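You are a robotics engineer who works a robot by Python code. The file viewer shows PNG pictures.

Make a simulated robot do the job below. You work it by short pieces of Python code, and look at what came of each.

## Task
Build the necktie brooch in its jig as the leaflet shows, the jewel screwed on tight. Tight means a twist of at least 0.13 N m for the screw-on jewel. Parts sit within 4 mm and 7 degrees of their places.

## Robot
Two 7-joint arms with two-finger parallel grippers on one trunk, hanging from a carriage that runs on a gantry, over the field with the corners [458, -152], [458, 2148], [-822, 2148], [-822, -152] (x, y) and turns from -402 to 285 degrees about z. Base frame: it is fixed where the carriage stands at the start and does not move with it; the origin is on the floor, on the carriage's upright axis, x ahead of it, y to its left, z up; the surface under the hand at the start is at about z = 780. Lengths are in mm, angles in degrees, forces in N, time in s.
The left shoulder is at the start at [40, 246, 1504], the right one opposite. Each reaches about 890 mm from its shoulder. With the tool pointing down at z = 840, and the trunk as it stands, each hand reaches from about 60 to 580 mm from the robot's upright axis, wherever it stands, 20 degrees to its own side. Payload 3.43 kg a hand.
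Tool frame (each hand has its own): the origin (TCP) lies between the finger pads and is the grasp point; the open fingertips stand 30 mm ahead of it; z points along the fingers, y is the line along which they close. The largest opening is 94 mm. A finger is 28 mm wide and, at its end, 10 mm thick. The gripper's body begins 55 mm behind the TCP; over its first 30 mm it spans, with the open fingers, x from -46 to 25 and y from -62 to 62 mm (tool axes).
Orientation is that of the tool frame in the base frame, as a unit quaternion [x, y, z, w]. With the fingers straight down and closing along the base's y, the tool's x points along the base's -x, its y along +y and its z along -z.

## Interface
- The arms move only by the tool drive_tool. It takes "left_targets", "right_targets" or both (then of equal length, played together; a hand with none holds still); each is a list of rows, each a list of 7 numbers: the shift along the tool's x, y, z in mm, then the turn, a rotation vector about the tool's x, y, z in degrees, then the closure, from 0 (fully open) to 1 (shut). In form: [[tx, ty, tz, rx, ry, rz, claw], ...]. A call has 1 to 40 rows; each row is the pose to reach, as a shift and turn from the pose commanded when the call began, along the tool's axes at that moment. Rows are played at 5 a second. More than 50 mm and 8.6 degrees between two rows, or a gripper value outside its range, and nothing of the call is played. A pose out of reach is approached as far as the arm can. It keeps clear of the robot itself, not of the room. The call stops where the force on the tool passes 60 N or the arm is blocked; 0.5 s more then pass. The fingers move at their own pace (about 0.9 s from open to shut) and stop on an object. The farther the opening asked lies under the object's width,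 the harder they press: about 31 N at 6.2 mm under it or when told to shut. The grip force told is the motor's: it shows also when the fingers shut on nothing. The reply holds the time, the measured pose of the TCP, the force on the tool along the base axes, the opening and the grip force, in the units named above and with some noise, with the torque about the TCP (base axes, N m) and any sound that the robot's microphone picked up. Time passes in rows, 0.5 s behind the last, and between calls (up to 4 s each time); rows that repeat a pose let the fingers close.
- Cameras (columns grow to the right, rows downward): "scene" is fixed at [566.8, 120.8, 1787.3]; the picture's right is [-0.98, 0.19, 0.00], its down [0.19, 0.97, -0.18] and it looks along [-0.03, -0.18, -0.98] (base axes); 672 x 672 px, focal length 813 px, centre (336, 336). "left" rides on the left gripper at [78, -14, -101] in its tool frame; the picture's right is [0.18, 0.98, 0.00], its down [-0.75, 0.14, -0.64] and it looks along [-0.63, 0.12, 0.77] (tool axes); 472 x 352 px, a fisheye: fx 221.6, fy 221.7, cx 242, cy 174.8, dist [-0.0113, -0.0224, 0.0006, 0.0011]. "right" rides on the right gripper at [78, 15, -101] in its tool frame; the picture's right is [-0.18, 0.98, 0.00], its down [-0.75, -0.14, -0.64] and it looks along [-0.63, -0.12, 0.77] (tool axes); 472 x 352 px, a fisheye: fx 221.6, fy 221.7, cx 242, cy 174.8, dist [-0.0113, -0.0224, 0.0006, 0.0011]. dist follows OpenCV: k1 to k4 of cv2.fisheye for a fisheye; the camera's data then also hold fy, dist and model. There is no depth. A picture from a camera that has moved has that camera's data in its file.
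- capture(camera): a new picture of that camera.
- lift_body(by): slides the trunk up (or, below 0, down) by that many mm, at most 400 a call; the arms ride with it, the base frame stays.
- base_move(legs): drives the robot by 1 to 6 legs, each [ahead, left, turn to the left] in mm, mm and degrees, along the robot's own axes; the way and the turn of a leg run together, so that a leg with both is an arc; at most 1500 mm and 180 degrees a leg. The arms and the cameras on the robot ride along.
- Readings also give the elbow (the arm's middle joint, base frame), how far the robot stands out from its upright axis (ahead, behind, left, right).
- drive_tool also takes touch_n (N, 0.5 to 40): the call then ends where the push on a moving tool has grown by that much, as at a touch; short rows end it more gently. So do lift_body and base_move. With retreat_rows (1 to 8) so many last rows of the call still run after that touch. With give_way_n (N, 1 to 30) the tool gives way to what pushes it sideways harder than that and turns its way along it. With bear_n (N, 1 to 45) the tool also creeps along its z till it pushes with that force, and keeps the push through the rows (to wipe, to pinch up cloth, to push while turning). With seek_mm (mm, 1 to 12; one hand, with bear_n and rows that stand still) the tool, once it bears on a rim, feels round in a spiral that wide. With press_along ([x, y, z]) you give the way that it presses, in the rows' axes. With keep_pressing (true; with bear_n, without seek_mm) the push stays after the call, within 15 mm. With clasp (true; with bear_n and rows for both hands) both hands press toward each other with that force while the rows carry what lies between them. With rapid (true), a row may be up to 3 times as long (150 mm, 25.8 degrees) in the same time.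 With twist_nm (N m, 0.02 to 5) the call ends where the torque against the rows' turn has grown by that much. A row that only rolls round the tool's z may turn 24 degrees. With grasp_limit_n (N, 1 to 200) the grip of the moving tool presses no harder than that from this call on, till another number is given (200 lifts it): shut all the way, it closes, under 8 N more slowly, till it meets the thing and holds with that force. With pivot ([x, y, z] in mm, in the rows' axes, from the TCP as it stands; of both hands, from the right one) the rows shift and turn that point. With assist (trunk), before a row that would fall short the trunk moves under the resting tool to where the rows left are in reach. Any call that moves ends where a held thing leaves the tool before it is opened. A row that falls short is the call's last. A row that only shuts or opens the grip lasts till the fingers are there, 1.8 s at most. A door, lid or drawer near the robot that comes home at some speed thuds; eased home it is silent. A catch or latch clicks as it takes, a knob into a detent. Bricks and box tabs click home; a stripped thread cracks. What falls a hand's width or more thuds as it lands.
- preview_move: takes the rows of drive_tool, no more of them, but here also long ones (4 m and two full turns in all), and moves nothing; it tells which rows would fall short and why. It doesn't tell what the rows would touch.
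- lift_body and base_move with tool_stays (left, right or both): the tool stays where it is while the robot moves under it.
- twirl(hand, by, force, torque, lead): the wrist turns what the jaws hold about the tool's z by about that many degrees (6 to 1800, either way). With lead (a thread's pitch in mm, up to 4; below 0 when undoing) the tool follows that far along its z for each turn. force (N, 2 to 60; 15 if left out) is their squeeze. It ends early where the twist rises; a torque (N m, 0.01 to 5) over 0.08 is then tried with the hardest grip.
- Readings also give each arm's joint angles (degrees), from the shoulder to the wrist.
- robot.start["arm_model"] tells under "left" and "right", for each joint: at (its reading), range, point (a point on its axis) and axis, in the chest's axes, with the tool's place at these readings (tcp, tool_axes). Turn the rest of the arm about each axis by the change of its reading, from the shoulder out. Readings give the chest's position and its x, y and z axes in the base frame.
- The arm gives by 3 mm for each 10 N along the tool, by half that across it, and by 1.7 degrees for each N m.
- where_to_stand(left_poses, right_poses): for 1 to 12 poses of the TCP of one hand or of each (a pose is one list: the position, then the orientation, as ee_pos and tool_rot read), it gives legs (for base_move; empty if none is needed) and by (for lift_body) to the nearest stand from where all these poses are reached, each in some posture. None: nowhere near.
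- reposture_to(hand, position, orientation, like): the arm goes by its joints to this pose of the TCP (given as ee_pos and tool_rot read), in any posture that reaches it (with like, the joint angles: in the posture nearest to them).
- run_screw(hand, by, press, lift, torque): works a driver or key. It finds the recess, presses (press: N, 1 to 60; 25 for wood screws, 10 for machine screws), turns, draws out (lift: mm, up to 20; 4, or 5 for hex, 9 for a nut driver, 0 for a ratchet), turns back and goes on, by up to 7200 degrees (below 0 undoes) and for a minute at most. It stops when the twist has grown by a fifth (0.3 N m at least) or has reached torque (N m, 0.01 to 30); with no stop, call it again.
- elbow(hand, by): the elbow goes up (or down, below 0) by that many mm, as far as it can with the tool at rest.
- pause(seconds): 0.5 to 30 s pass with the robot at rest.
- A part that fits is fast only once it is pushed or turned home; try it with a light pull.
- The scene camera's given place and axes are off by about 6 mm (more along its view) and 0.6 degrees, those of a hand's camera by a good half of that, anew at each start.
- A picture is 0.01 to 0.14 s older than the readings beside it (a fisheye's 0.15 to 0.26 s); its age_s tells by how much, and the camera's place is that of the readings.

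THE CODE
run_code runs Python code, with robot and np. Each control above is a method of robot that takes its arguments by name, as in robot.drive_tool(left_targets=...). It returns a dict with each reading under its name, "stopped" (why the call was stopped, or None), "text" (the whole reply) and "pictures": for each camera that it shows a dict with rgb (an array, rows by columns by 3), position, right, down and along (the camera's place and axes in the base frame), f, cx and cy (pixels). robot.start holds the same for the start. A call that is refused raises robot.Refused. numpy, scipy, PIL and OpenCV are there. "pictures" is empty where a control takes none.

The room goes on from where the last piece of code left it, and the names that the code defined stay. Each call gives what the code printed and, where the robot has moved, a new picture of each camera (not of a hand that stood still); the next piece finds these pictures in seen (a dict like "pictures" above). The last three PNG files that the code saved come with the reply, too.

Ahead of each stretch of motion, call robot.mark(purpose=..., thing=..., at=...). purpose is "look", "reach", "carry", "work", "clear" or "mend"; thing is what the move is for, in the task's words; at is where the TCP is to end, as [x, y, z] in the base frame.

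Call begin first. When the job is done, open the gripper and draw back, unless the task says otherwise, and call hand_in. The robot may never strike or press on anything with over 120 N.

Request:
begin()

```text
The code runs in /workdir/runs/start0.
clock: 0.0
left_ee_pos: [597.8, 108.4, 1102.4]
left_tool_rot: [0.0, 1.0, 0.001, 0.0]
left_ft_force: [0.8, -0.7, 1.0]
left_torque: [0.0, 0.01, 0.02]
left_opening: 93.9
left_grasp_force: 0.0
left_joint angles: [33.3, -7.7, -11.4, 69.0, -0.5, -103.1, 14.2]
left_elbow: [247.9, 194.3, 1241.5]
right_ee_pos: [437.5, -315.1, 1004.6]
right_tool_rot: [-0.001, 1.0, 0.0, 0.0]
right_ft_force: [-0.2, 0.2, 0.0]
right_torque: [0.03, 0.01, 0.01]
right_opening: 94.0
right_grasp_force: 0.1
right_joint angles: [1.8, 0.5, 9.6, 97.7, 1.0, -99.5, -10.6]
right_elbow: [80.0, -254.3, 1166.1]
trunk travel left (down, up): [-737.0, 44.0]
robot x, y, heading: [0.5, -0.1, -0.0]
stands out: [645.0, 94.0, 311.0, 378.0]
chest position: [0.5, -0.2, 1503.4]
chest axes: [[1.0, 0.0, 0.0], [0.0, 1.0, 0.0], [0.0, 0.0, 1.0]]
at 0 s; pictures: scene, right, left
```

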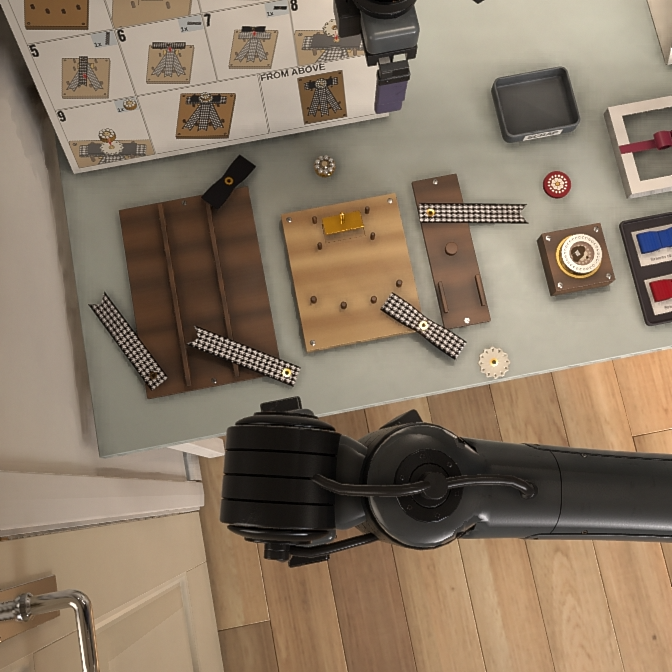

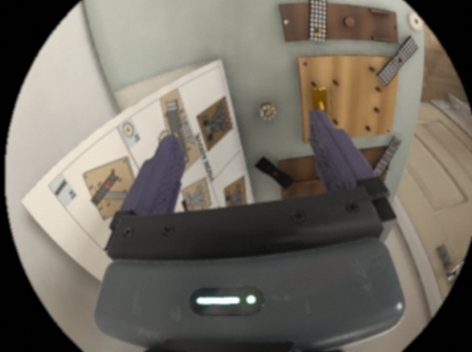

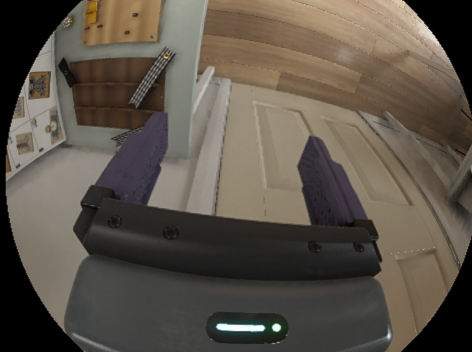

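```python
import numpy as np, cv2
from PIL import Image
print(robot.start.keys())
P=robot.start['pictures']
for k,v in P.items():
    print(k,{a:(b if a!='rgb' else b.shape) for a,b in v.items()})
print(robot.start['arm_model'])
def crop(img,x0,y0,x1,y1,s,name):
    im=Image.fromarray(img[y0:y1,x0:x1]).resize((int((x1-x0)*s),int((y1-y0)*s)),Image.LANCZOS); im.save(name)
sc=P['scene']['rgb']
crop(sc,0,0,400,180,3.5,'a.png')
crop(sc,70,140,400,420,4,'b.png')
crop(sc,360,130,672,410,4,'c.png')
```

```text
dict_keys(['stopped', 'text', 'clock', 'left_ee_pos', 'left_tool_rot', 'left_ft_force', 'left_torque', 'left_opening', 'left_grasp_force', 'left_joint angles', 'left_elbow', 'right_ee_pos', 'right_tool_rot', 'right_ft_force', 'right_torque', 'right_opening', 'right_grasp_force', 'right_joint angles', 'right_elbow', 'trunk travel left (down, up)', 'robot x, y, heading', 'stands out', 'chest position', 'chest axes', 'pictures', 'arm_model'])
scene {'position': array([ 566.8,  120.8, 1787.3]), 'right': array([-0.982 ,  0.1891,  0.    ]), 'down': array([ 0.1859,  0.9654, -0.1828]), 'along': array([-0.0346, -0.1795, -0.9832]), 'f': 812.6, 'cx': 336.0, 'cy': 336.0, 'age_s': 0.087, 'rgb': (672, 672, 3)}
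right {'position': array([ 359. , -300.6, 1104.5]), 'right': array([1.851e-01, 9.827e-01, 3.000e-04]), 'down': array([ 0.7528, -0.1419,  0.6427]), 'along': array([ 0.6317, -0.1187, -0.7661]), 'f': 221.6, 'cx': 242.0, 'cy': 174.8, 'fy': 221.7, 'dist': array([-0.0113, -0.0224,  0.0006,  0.0011]), 'model': 'fisheye', 'age_s': 0.198, 'rgb': (352, 472, 3)}
left {'position': array([ 519.6,   93.8, 1202.9]), 'right': array([-1.838e-01,  9.829e-01, -4.000e-04]), 'down': array([0.7536, 0.1412, 0.642 ]), 'along': array([ 0.6311,  0.1177, -0.7667]), 'f': 221.6, 'cx': 242.0, 'cy': 174.8, 'fy': 221.7, 'dist': array([-0.0113, -0.0224,  0.0006,  0.0011]), 'model': 'fisheye', 'age_s': 0.24, 'rgb': (352, 472, 3)}
{'left': {'at': [33.29, -7.74, -11.39, 69.04, -0.5, -103.12, 14.23], 'range': [[-66.0, 170.0], [-23.0, 147.0], [-147.0, 147.0], [2.0, 144.0], [-84.0, 84.0], [-115.0, 115.0], [-172.0, 172.0]], 'point': [[40.0, 173.2, 0.0], [40.0, 246.2, 0.0], [95.3, 232.5, -84.2], [249.4, 194.4, -263.1], [524.1, 127.3, -229.3], [597.9, 108.6, -211.5], [597.9, 108.6, -266.5]], 'axis': [[0.0, -1.0, 0.0], [0.8359, 0.0, 0.5489], [-0.5439, 0.1347, 0.8283], [-0.2375, -0.9714, 0.002], [-0.22, 0.0558, 0.9739], [-0.2458, -0.9693, 0.0], [0.0, 0.0, 1.0]], 'slides': [False, False, False, False, False, False, False], 'tcp': [597.9, 108.6, -401.5], 'tool_axes': [[-1.0, 0.0001, 0.0], [0.0001, 1.0, 0.0], [0.0, 0.0, -1.0]]}, 'right': {'at': [1.78, 0.47, 9.56, 97.71, 1.03, -99.54, -10.59], 'range': [[-66.0, 170.0], [-23.0, 147.0], [-147.0, 147.0], [2.0, 144.0], [-84.0, 84.0], [-115.0, 115.0], [-172.0, 172.0]], 'point': [[40.0, -173.2, 0.0], [40.0, -246.2, 0.0], [43.1, -247.0, -101.6], [81.3, -254.2, -337.6], [361.7, -301.4, -321.5], [437.4, -315.6, -308.6], [437.4, -315.6, -363.6]], 'axis': [[0.0, -1.0, 0.0], [-0.9995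, 0.0, -0.031], [0.031, -0.0082, -0.9995], [-0.1663, -0.9861, 0.003], [0.1629, -0.0305, -0.9862], [-0.1838, -0.983, 0.0], [0.0, 0.0, -1.0]], 'slides': [False, False, False, False, False, False, False], 'tcp': [437.4, -315.6, -498.6], 'tool_axes': [[-1.0, 0.0001, 0.0], [0.0001, 1.0, 0.0], [0.0, 0.0, -1.0]]}}
at 0 s; pictures: a.png, b.png, c.png
```

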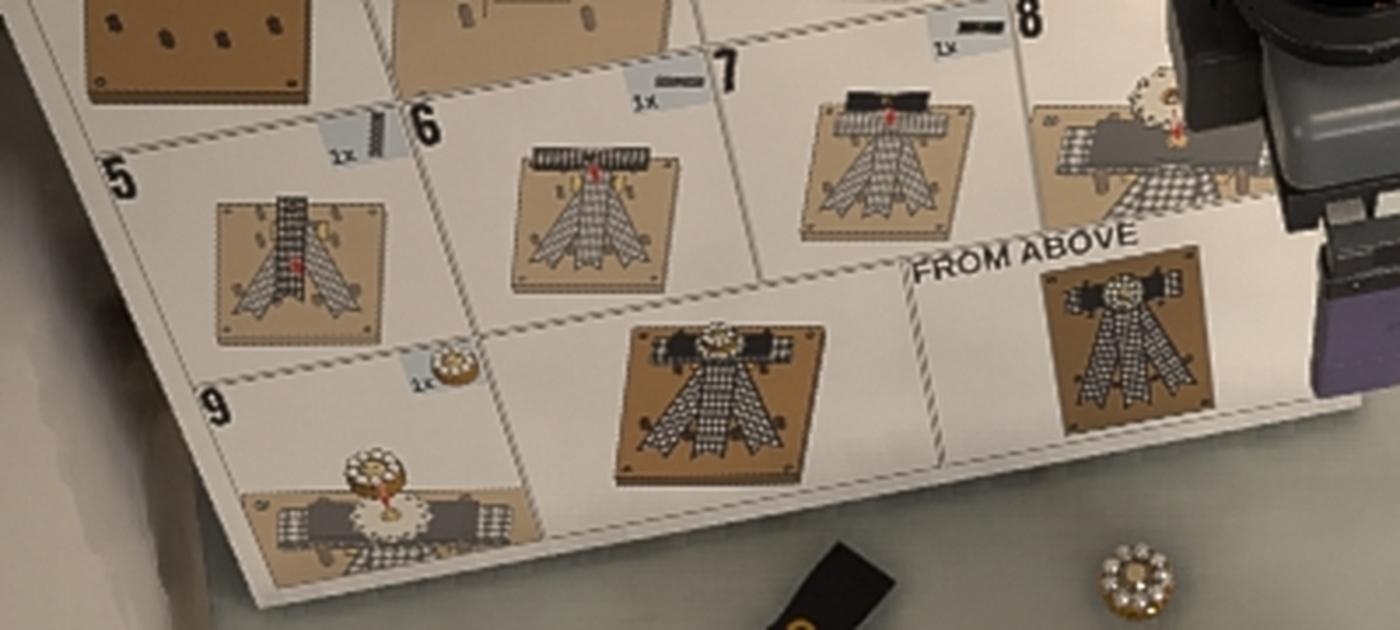

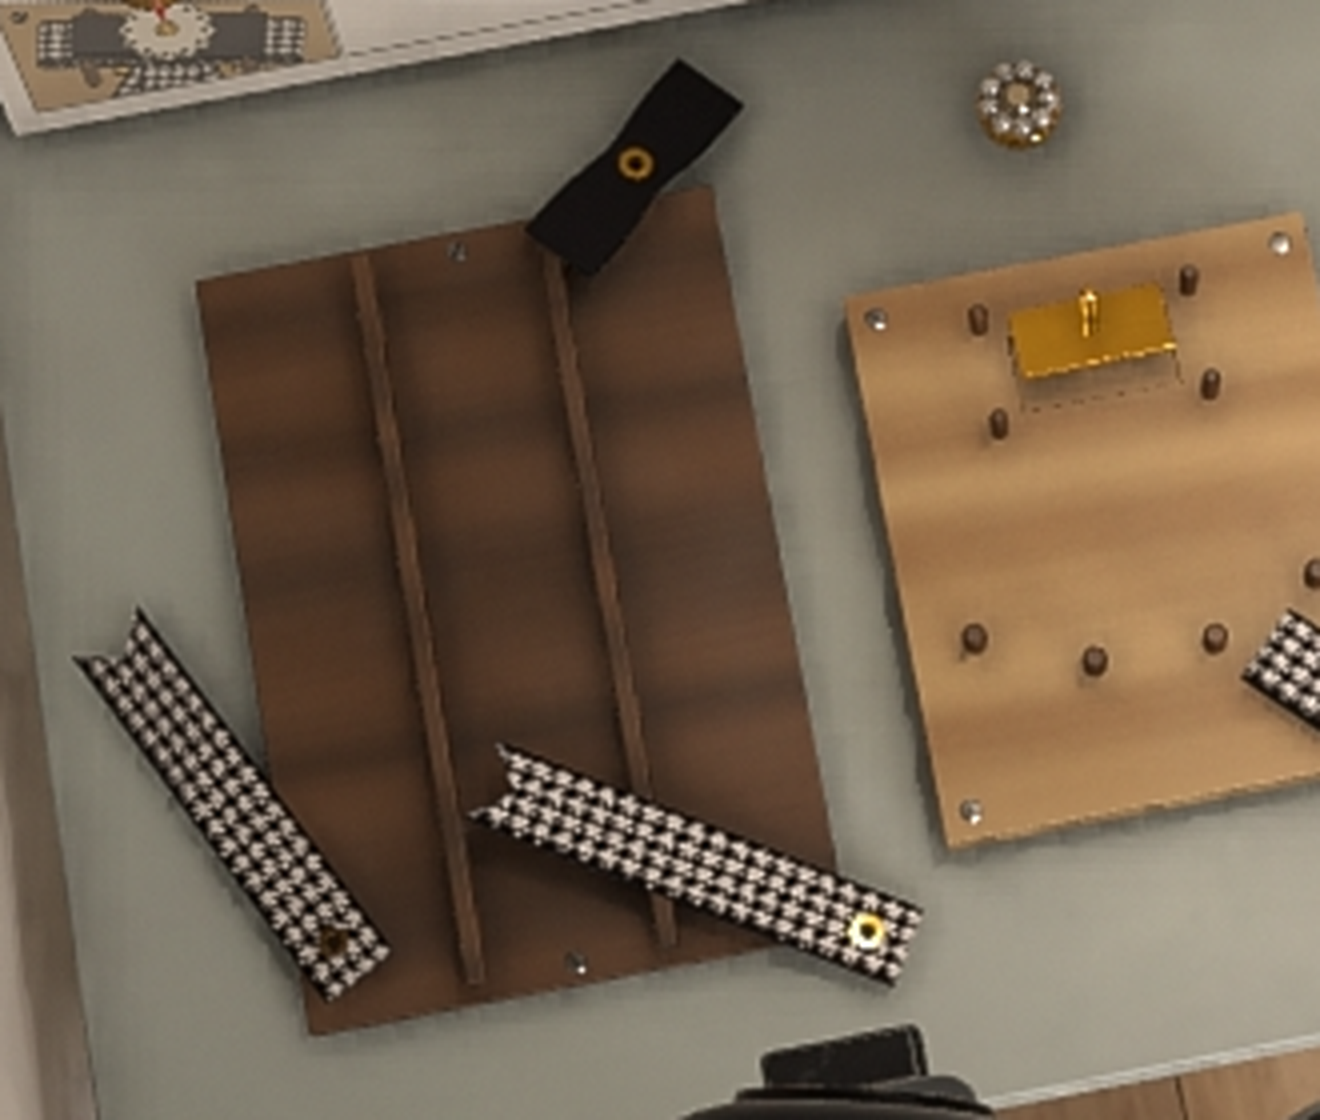

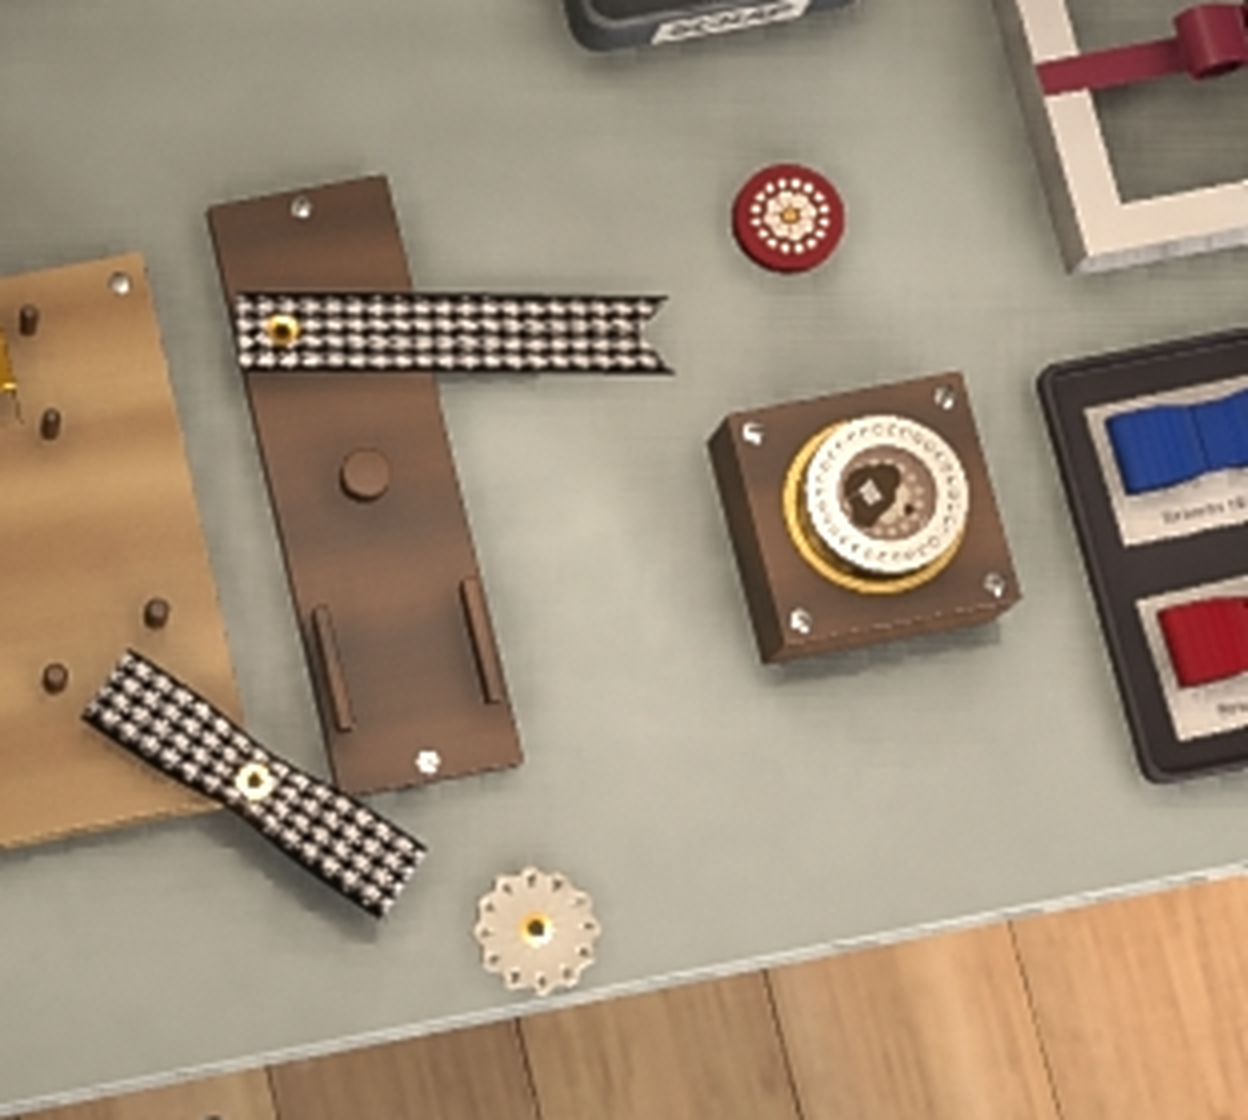

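```python
from scipy.spatial.transform import Rotation as R
def avgcap(cam,n=6):
    ims=[];
    for i in range(n):
        r=robot.capture(camera=cam); p=r['pictures'][cam]; ims.append(p['rgb'].astype(float))
    p=dict(p); p['rgb']=np.clip(np.mean(ims,0)+.5,0,255).astype(np.uint8); p['r']=r
    return p
def proj(p,X):
    X=np.asarray(X,float); d=X-p['position']
    x=d@p['right']; y=d@p['down']; z=d@p['along']
    if p.get('model')=='fisheye':
        r=np.hypot(x,y)+1e-9; th=np.arctan2(r,z); k=p['dist']
        td=th*(1+k[0]*th**2+k[1]*th**4+k[2]*th**6+k[3]*th**8)
        return np.stack([p['cx']+p['f']*td*x/r,p['cy']+p['fy']*td*y/r],-1)
    return np.stack([p['cx']+p['f']*x/z,p['cy']+p['f']*y/z],-1)
def ray(p,u,v):
    if p.get('model')=='fisheye':
        x=(u-p['cx'])/p['f']; y=(v-p['cy'])/p['fy']; td=np.hypot(x,y)+1e-12; k=p['dist']; th=td
        for i in range(20):
            th-= (th*(1+k[0]*th**2+k[1]*th**4+k[2]*th**6+k[3]*th**8)-td)/(1+3*k[0]*th**2+5*k[1]*th**4+7*k[2]*th**6+9*k[3]*th**8)
        d=np.sin(th)*(x/td*p['right']+y/td*p['down'])+np.cos(th)*p['along']
    else:
        d=(u-p['cx'])/p['f']*p['right']+(v-p['cy'])/p['f']*p['down']+p['along']
    return d/np.linalg.norm(d)
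def onz(p,u,v,z):
    d=ray(p,u,v); return p['position']+d*(z-p['position'][2])/d[2]
def plane_view(p,o,ex,ey,w,h,s):
    # o: centre, ex: right, ey: down, w,h in mm, s px/mm
    U,V=np.meshgrid((np.arange(int(w*s))+.5)/s-w/2,(np.arange(int(h*s))+.5)/s-h/2)
    X=np.array(o,float)+U[...,None]*np.array(ex,float)+V[...,None]*np.array(ey,float)
    uv=proj(p,X).astype(np.float32)
    return cv2.remap(p['rgb'],uv[...,0],uv[...,1],cv2.INTER_CUBIC)
S0=avgcap('scene'); R0=avgcap('right'); L0=avgcap('left')
print(S0['r']['clock'],L0['r']['clock'])
crop(R0['rgb'],0,30,280,300,4.5,'a.png')
crop(R0['rgb'],230,0,440,210,5,'b.png')
crop(L0['rgb'],0,0,240,190,5,'c.png')
for n,uv in dict(post=(342,222),jewel=(325,166),blk=(229,181),t1=(153,376),t2=(287,372),t3=(430,213),bow=(423,325),lace=(494,362),l1=(74,173),l2=(388,114),edge1=(100,457),edge2=(672,348)).items():
    print(n,onz(S0,*uv,780).round(1))
```

```text
Traceback (most recent call last):
  File "code2", line 35, in <module>
    print(S0['r']['clock'],L0['r']['clock'])
          ~~~~~~~^^^^^^^^^
KeyError: 'clock'
at 0 s; pictures: none, as the robot has not moved
```

```python
print(S0['r'].keys(), S0['r']['text'])
crop(R0['rgb'],0,30,280,300,4.5,'a.png')
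crop(R0['rgb'],230,0,440,210,5,'b.png')
crop(L0['rgb'],0,0,240,190,5,'c.png')
for n,uv in dict(post=(342,222),jewel=(325,166),blk=(229,181),t1=(153,376),t2=(287,372),t3=(430,213),bow=(423,325),lace=(494,362),l1=(74,173),l2=(388,114),edge1=(100,457),edge2=(672,348)).items():
    print(n,onz(S0,*uv,780).round(1))
```

```text
dict_keys(['stopped', 'text', 'taken', 'pictures']) taken
post [ 495.3 -209.   780. ]
jewel [ 502.6 -288.6  780. ]
blk [ 629.7 -291.9  780. ]
t1 [765.5 -56.4 780. ]
t2 [600.2 -29.7 780. ]
t3 [ 380.9 -199.4  780. ]
bow [420.7 -56.2 780. ]
lace [343.2   6.9 780. ]
l1 [ 827.2 -341.2  780. ]
l2 [ 406.8 -344.5  780. ]
edge1 [844.2  30.4 780. ]
edge2 [119.4  31.9 780. ]
at 0 s; pictures: a.png, b.png, c.png
```

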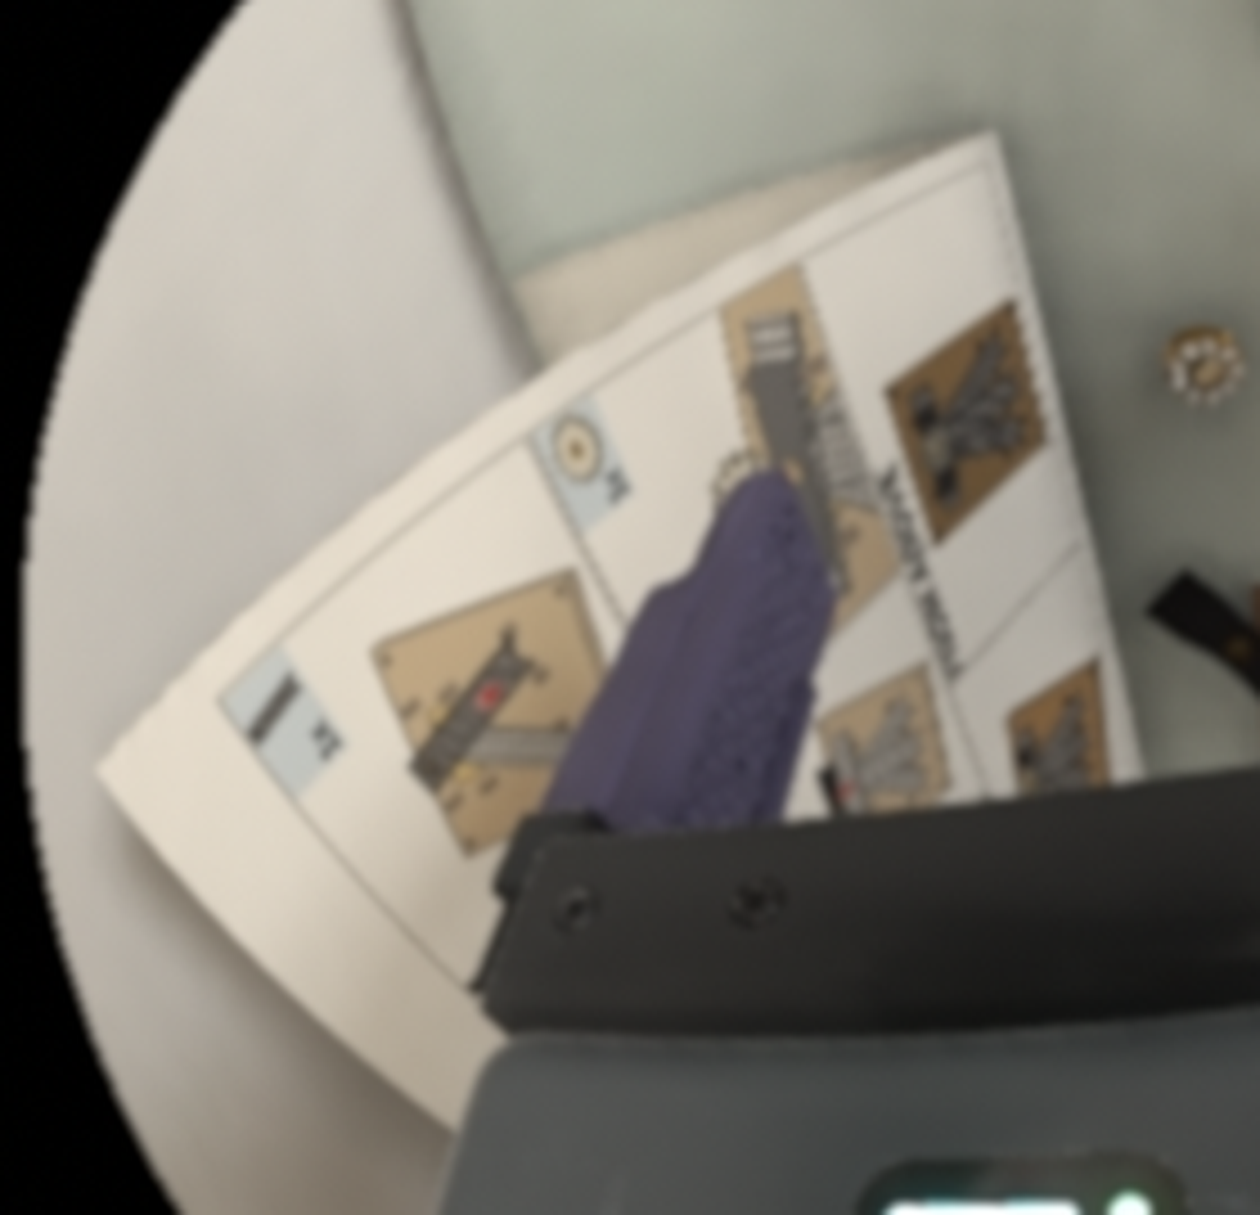

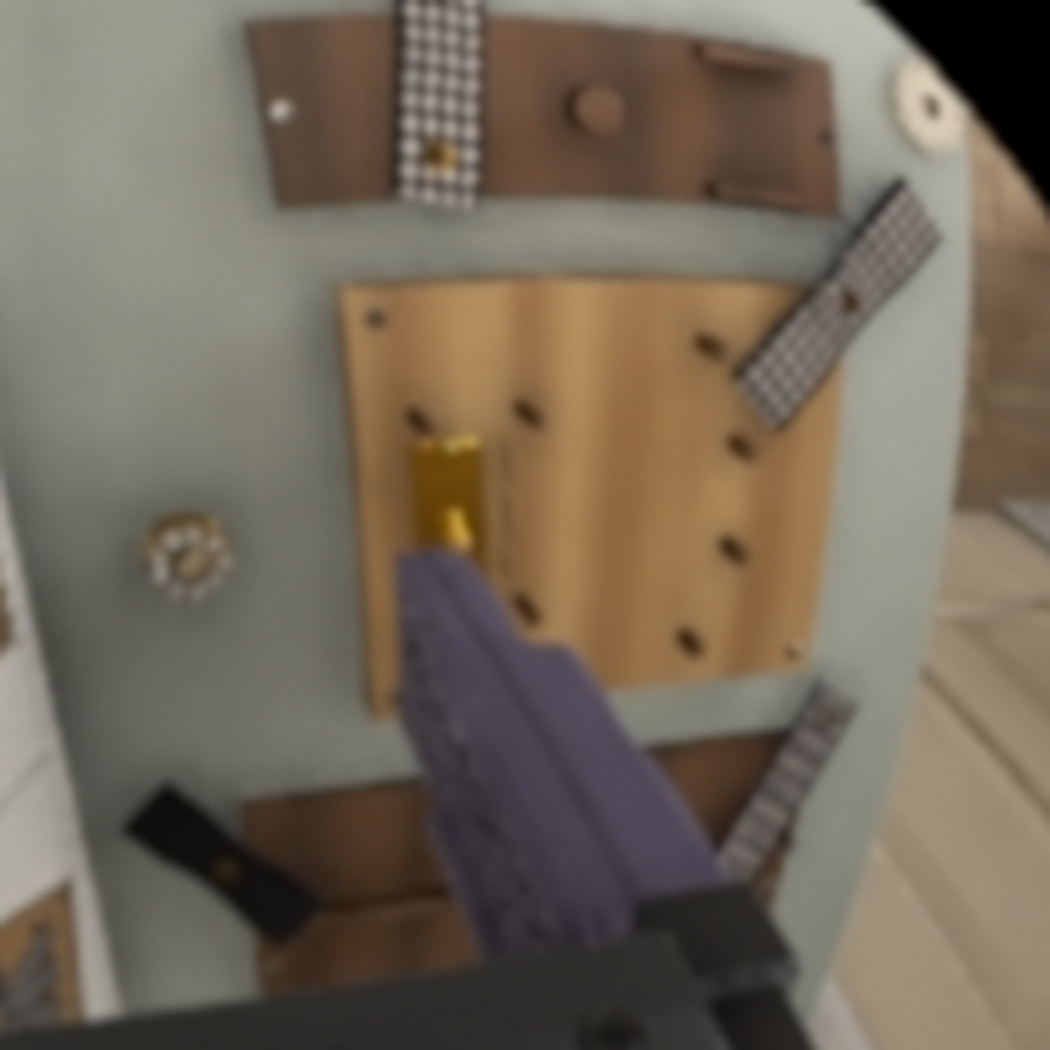

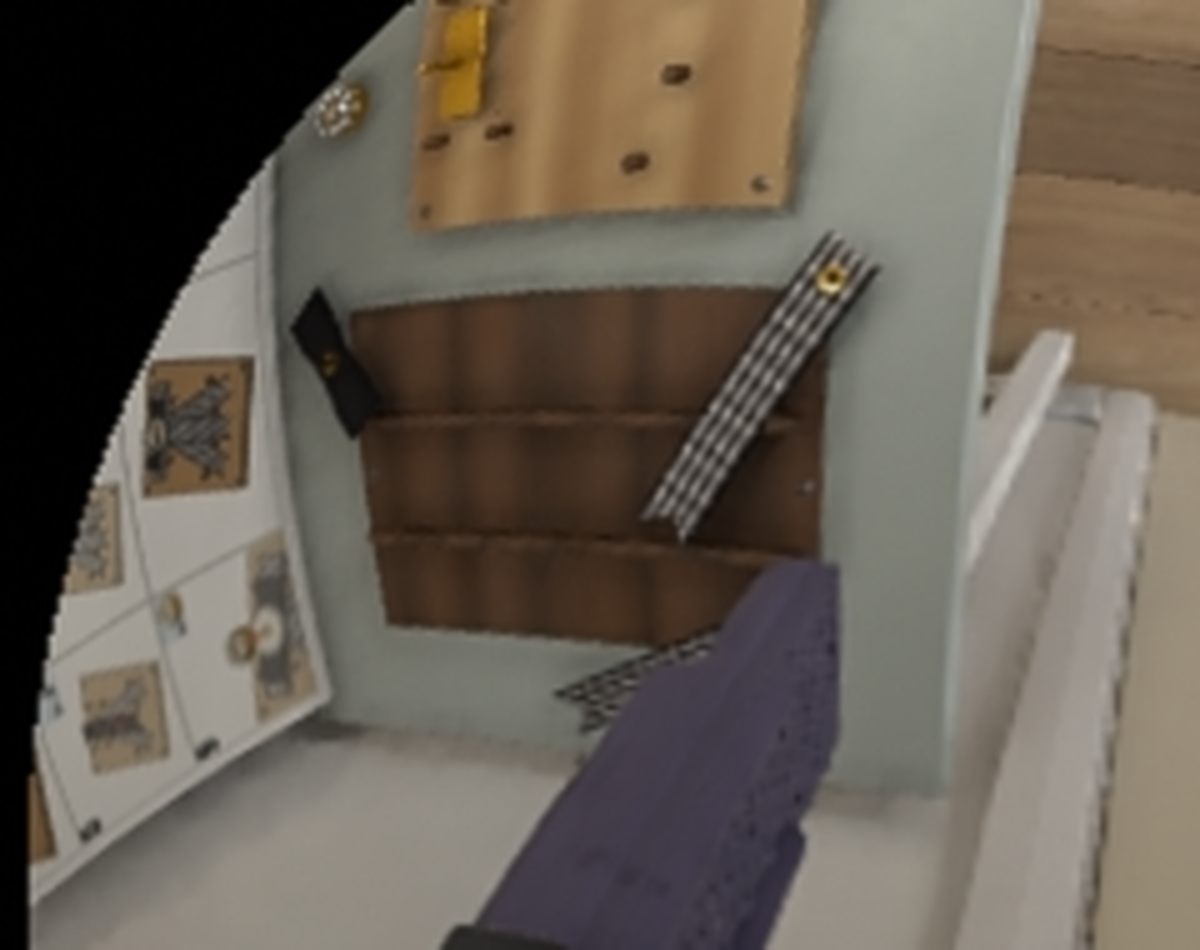

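```python
from PIL import ImageDraw
def gridcrop(p,x0,y0,x1,y1,s,name,step=10,gamma=1.0,pts=None):
    img=p['rgb'] if isinstance(p,dict) else p
    a=img[y0:y1,x0:x1]
    if gamma!=1: a=(255*(a/255.)**gamma).astype(np.uint8)
    im=Image.fromarray(a).resize((int((x1-x0)*s),int((y1-y0)*s)),Image.BICUBIC); d=ImageDraw.Draw(im)
    for x in range((x0//step+1)*step,x1,step):
        X=(x-x0+.5)*s; d.line([(X,0),(X,8)],fill=(0,255,255)); d.text((X+2,8),str(x),fill=(0,255,255))
        for y in range((y0//step+1)*step,y1,step):
            Y=(y-y0+.5)*s; d.ellipse([X-1,Y-1,X+1,Y+1],fill=(0,255,255))
    for y in range((y0//step+1)*step,y1,step):
        Y=(y-y0+.5)*s; d.line([(0,Y),(8,Y)],fill=(0,255,255)); d.text((10,Y-5),str(y),fill=(0,255,255))
    if pts is not None:
        for u,v in pts:
            X=(u-x0+.5)*s;Y=(v-y0+.5)*s; d.ellipse([X-1.5,Y-1.5,X+1.5,Y+1.5],fill=(255,0,0))
    im.save(name)
def tri(obs):
    A=np.zeros((3,3));b=np.zeros(3)
    for p,u,v in obs:
        d=ray(p,u,v); M=np.eye(3)-np.outer(d,d); A+=M; b+=M@p['position']
    X=np.linalg.solve(A,b); return X,[ (proj(p,X)-[u,v]).round(1).tolist() for p,u,v in obs]
gridcrop(S0,270,140,430,270,8,'a.png')
gridcrop(S0,270,260,520,390,5.5,'b.png')
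gridcrop(L0,45,0,190,150,8,'c.png',gamma=.8)
```

```text
at 0 s; pictures: a.png, b.png, c.png
```

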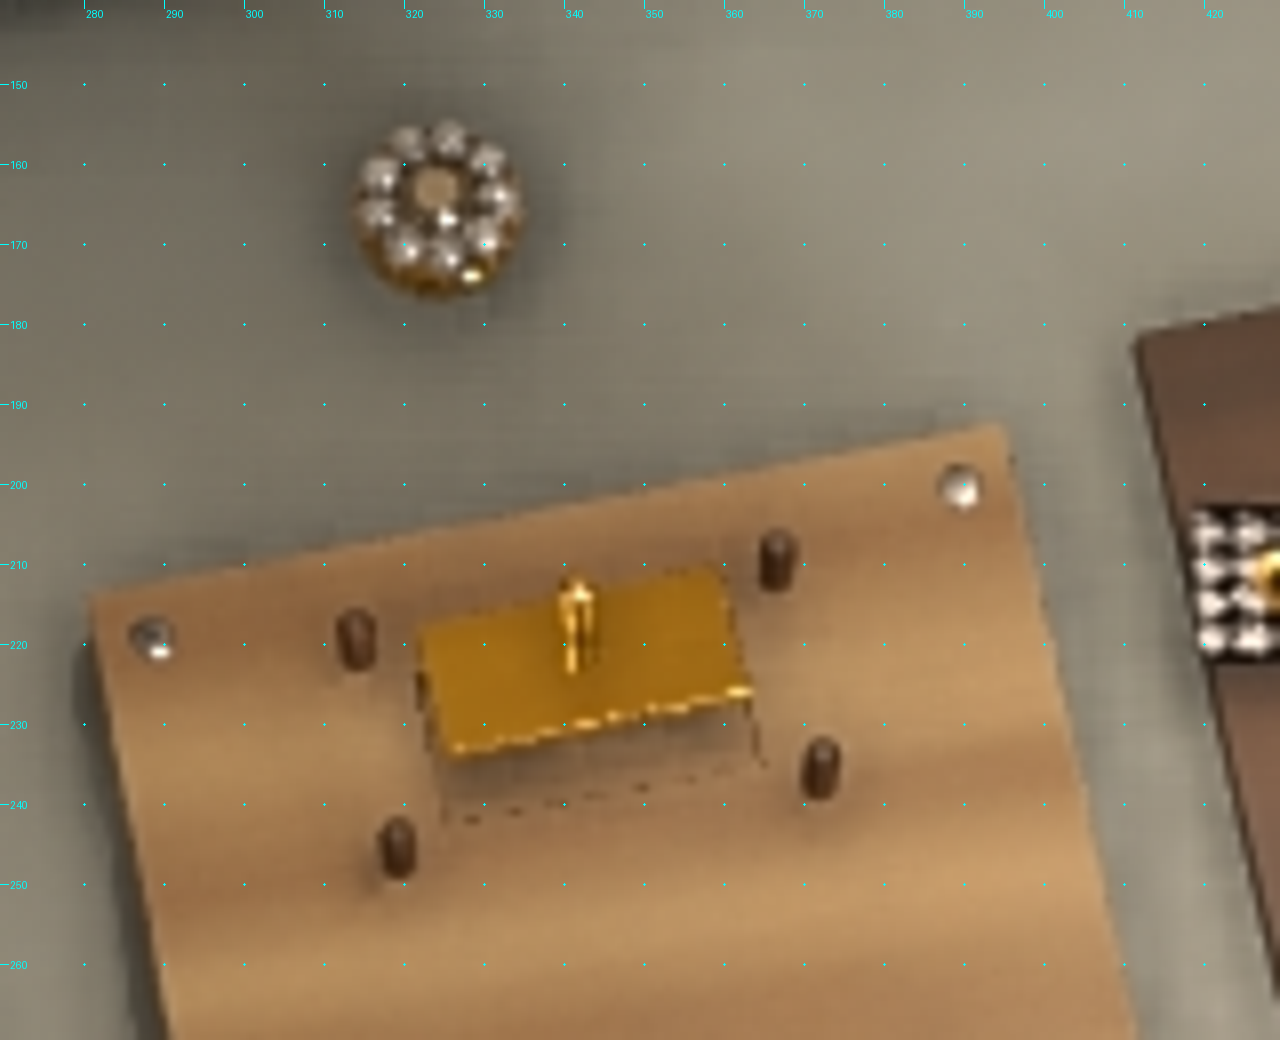

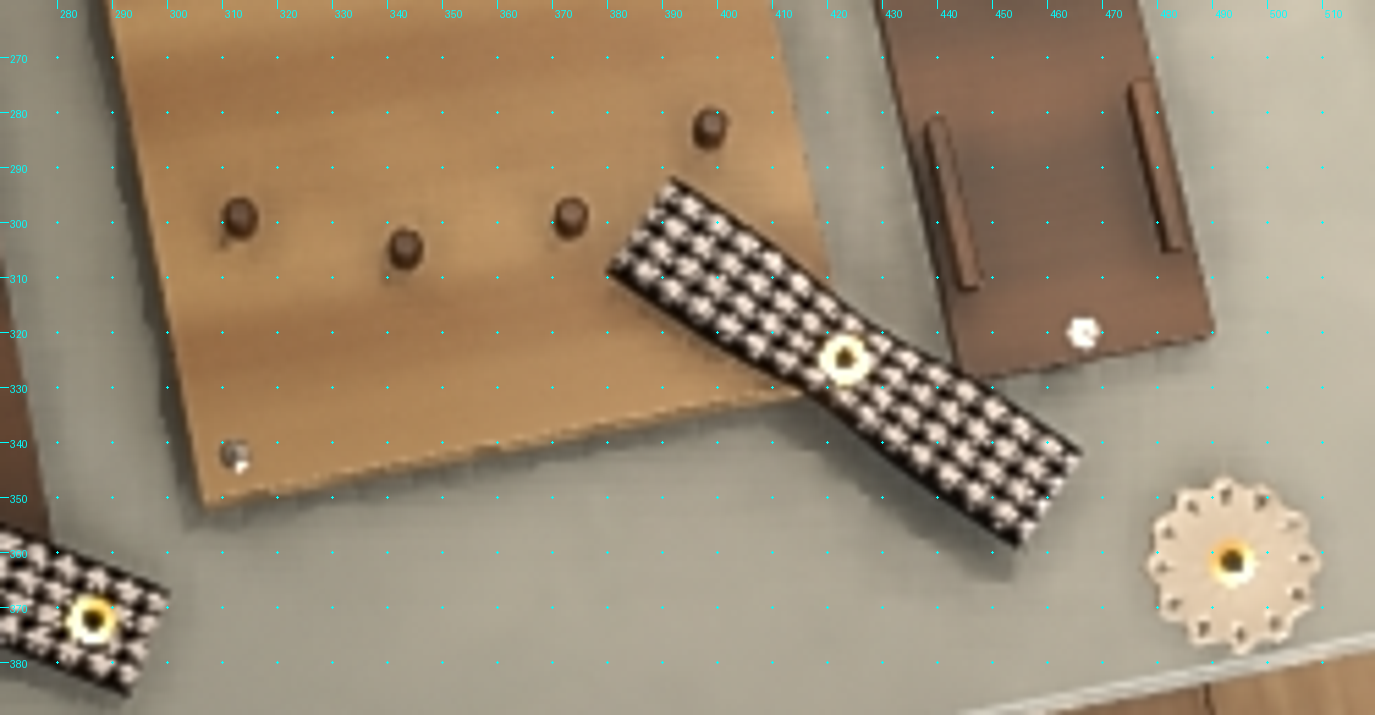

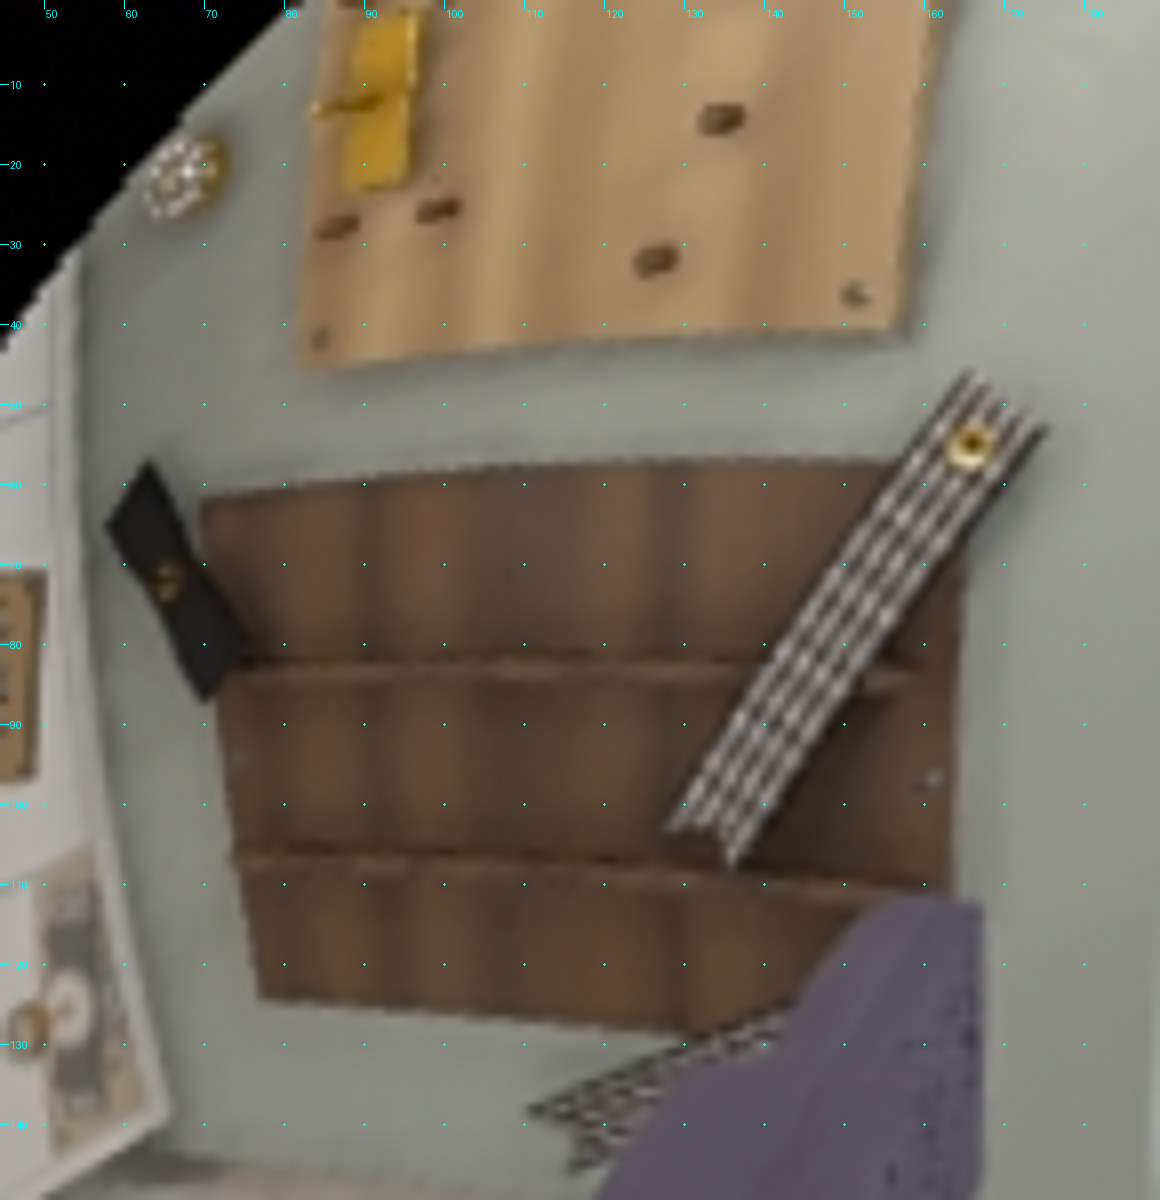

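```python
gridcrop(R0,245,0,435,200,6,'a.png',gamma=.8)
gridcrop(S0,80,270,320,410,6,'b.png',gamma=.8)
gridcrop(S0,0,0,260,60,5.5,'c.png',step=1000)
```

```text
at 0 s; pictures: a.png, b.png, c.png
```

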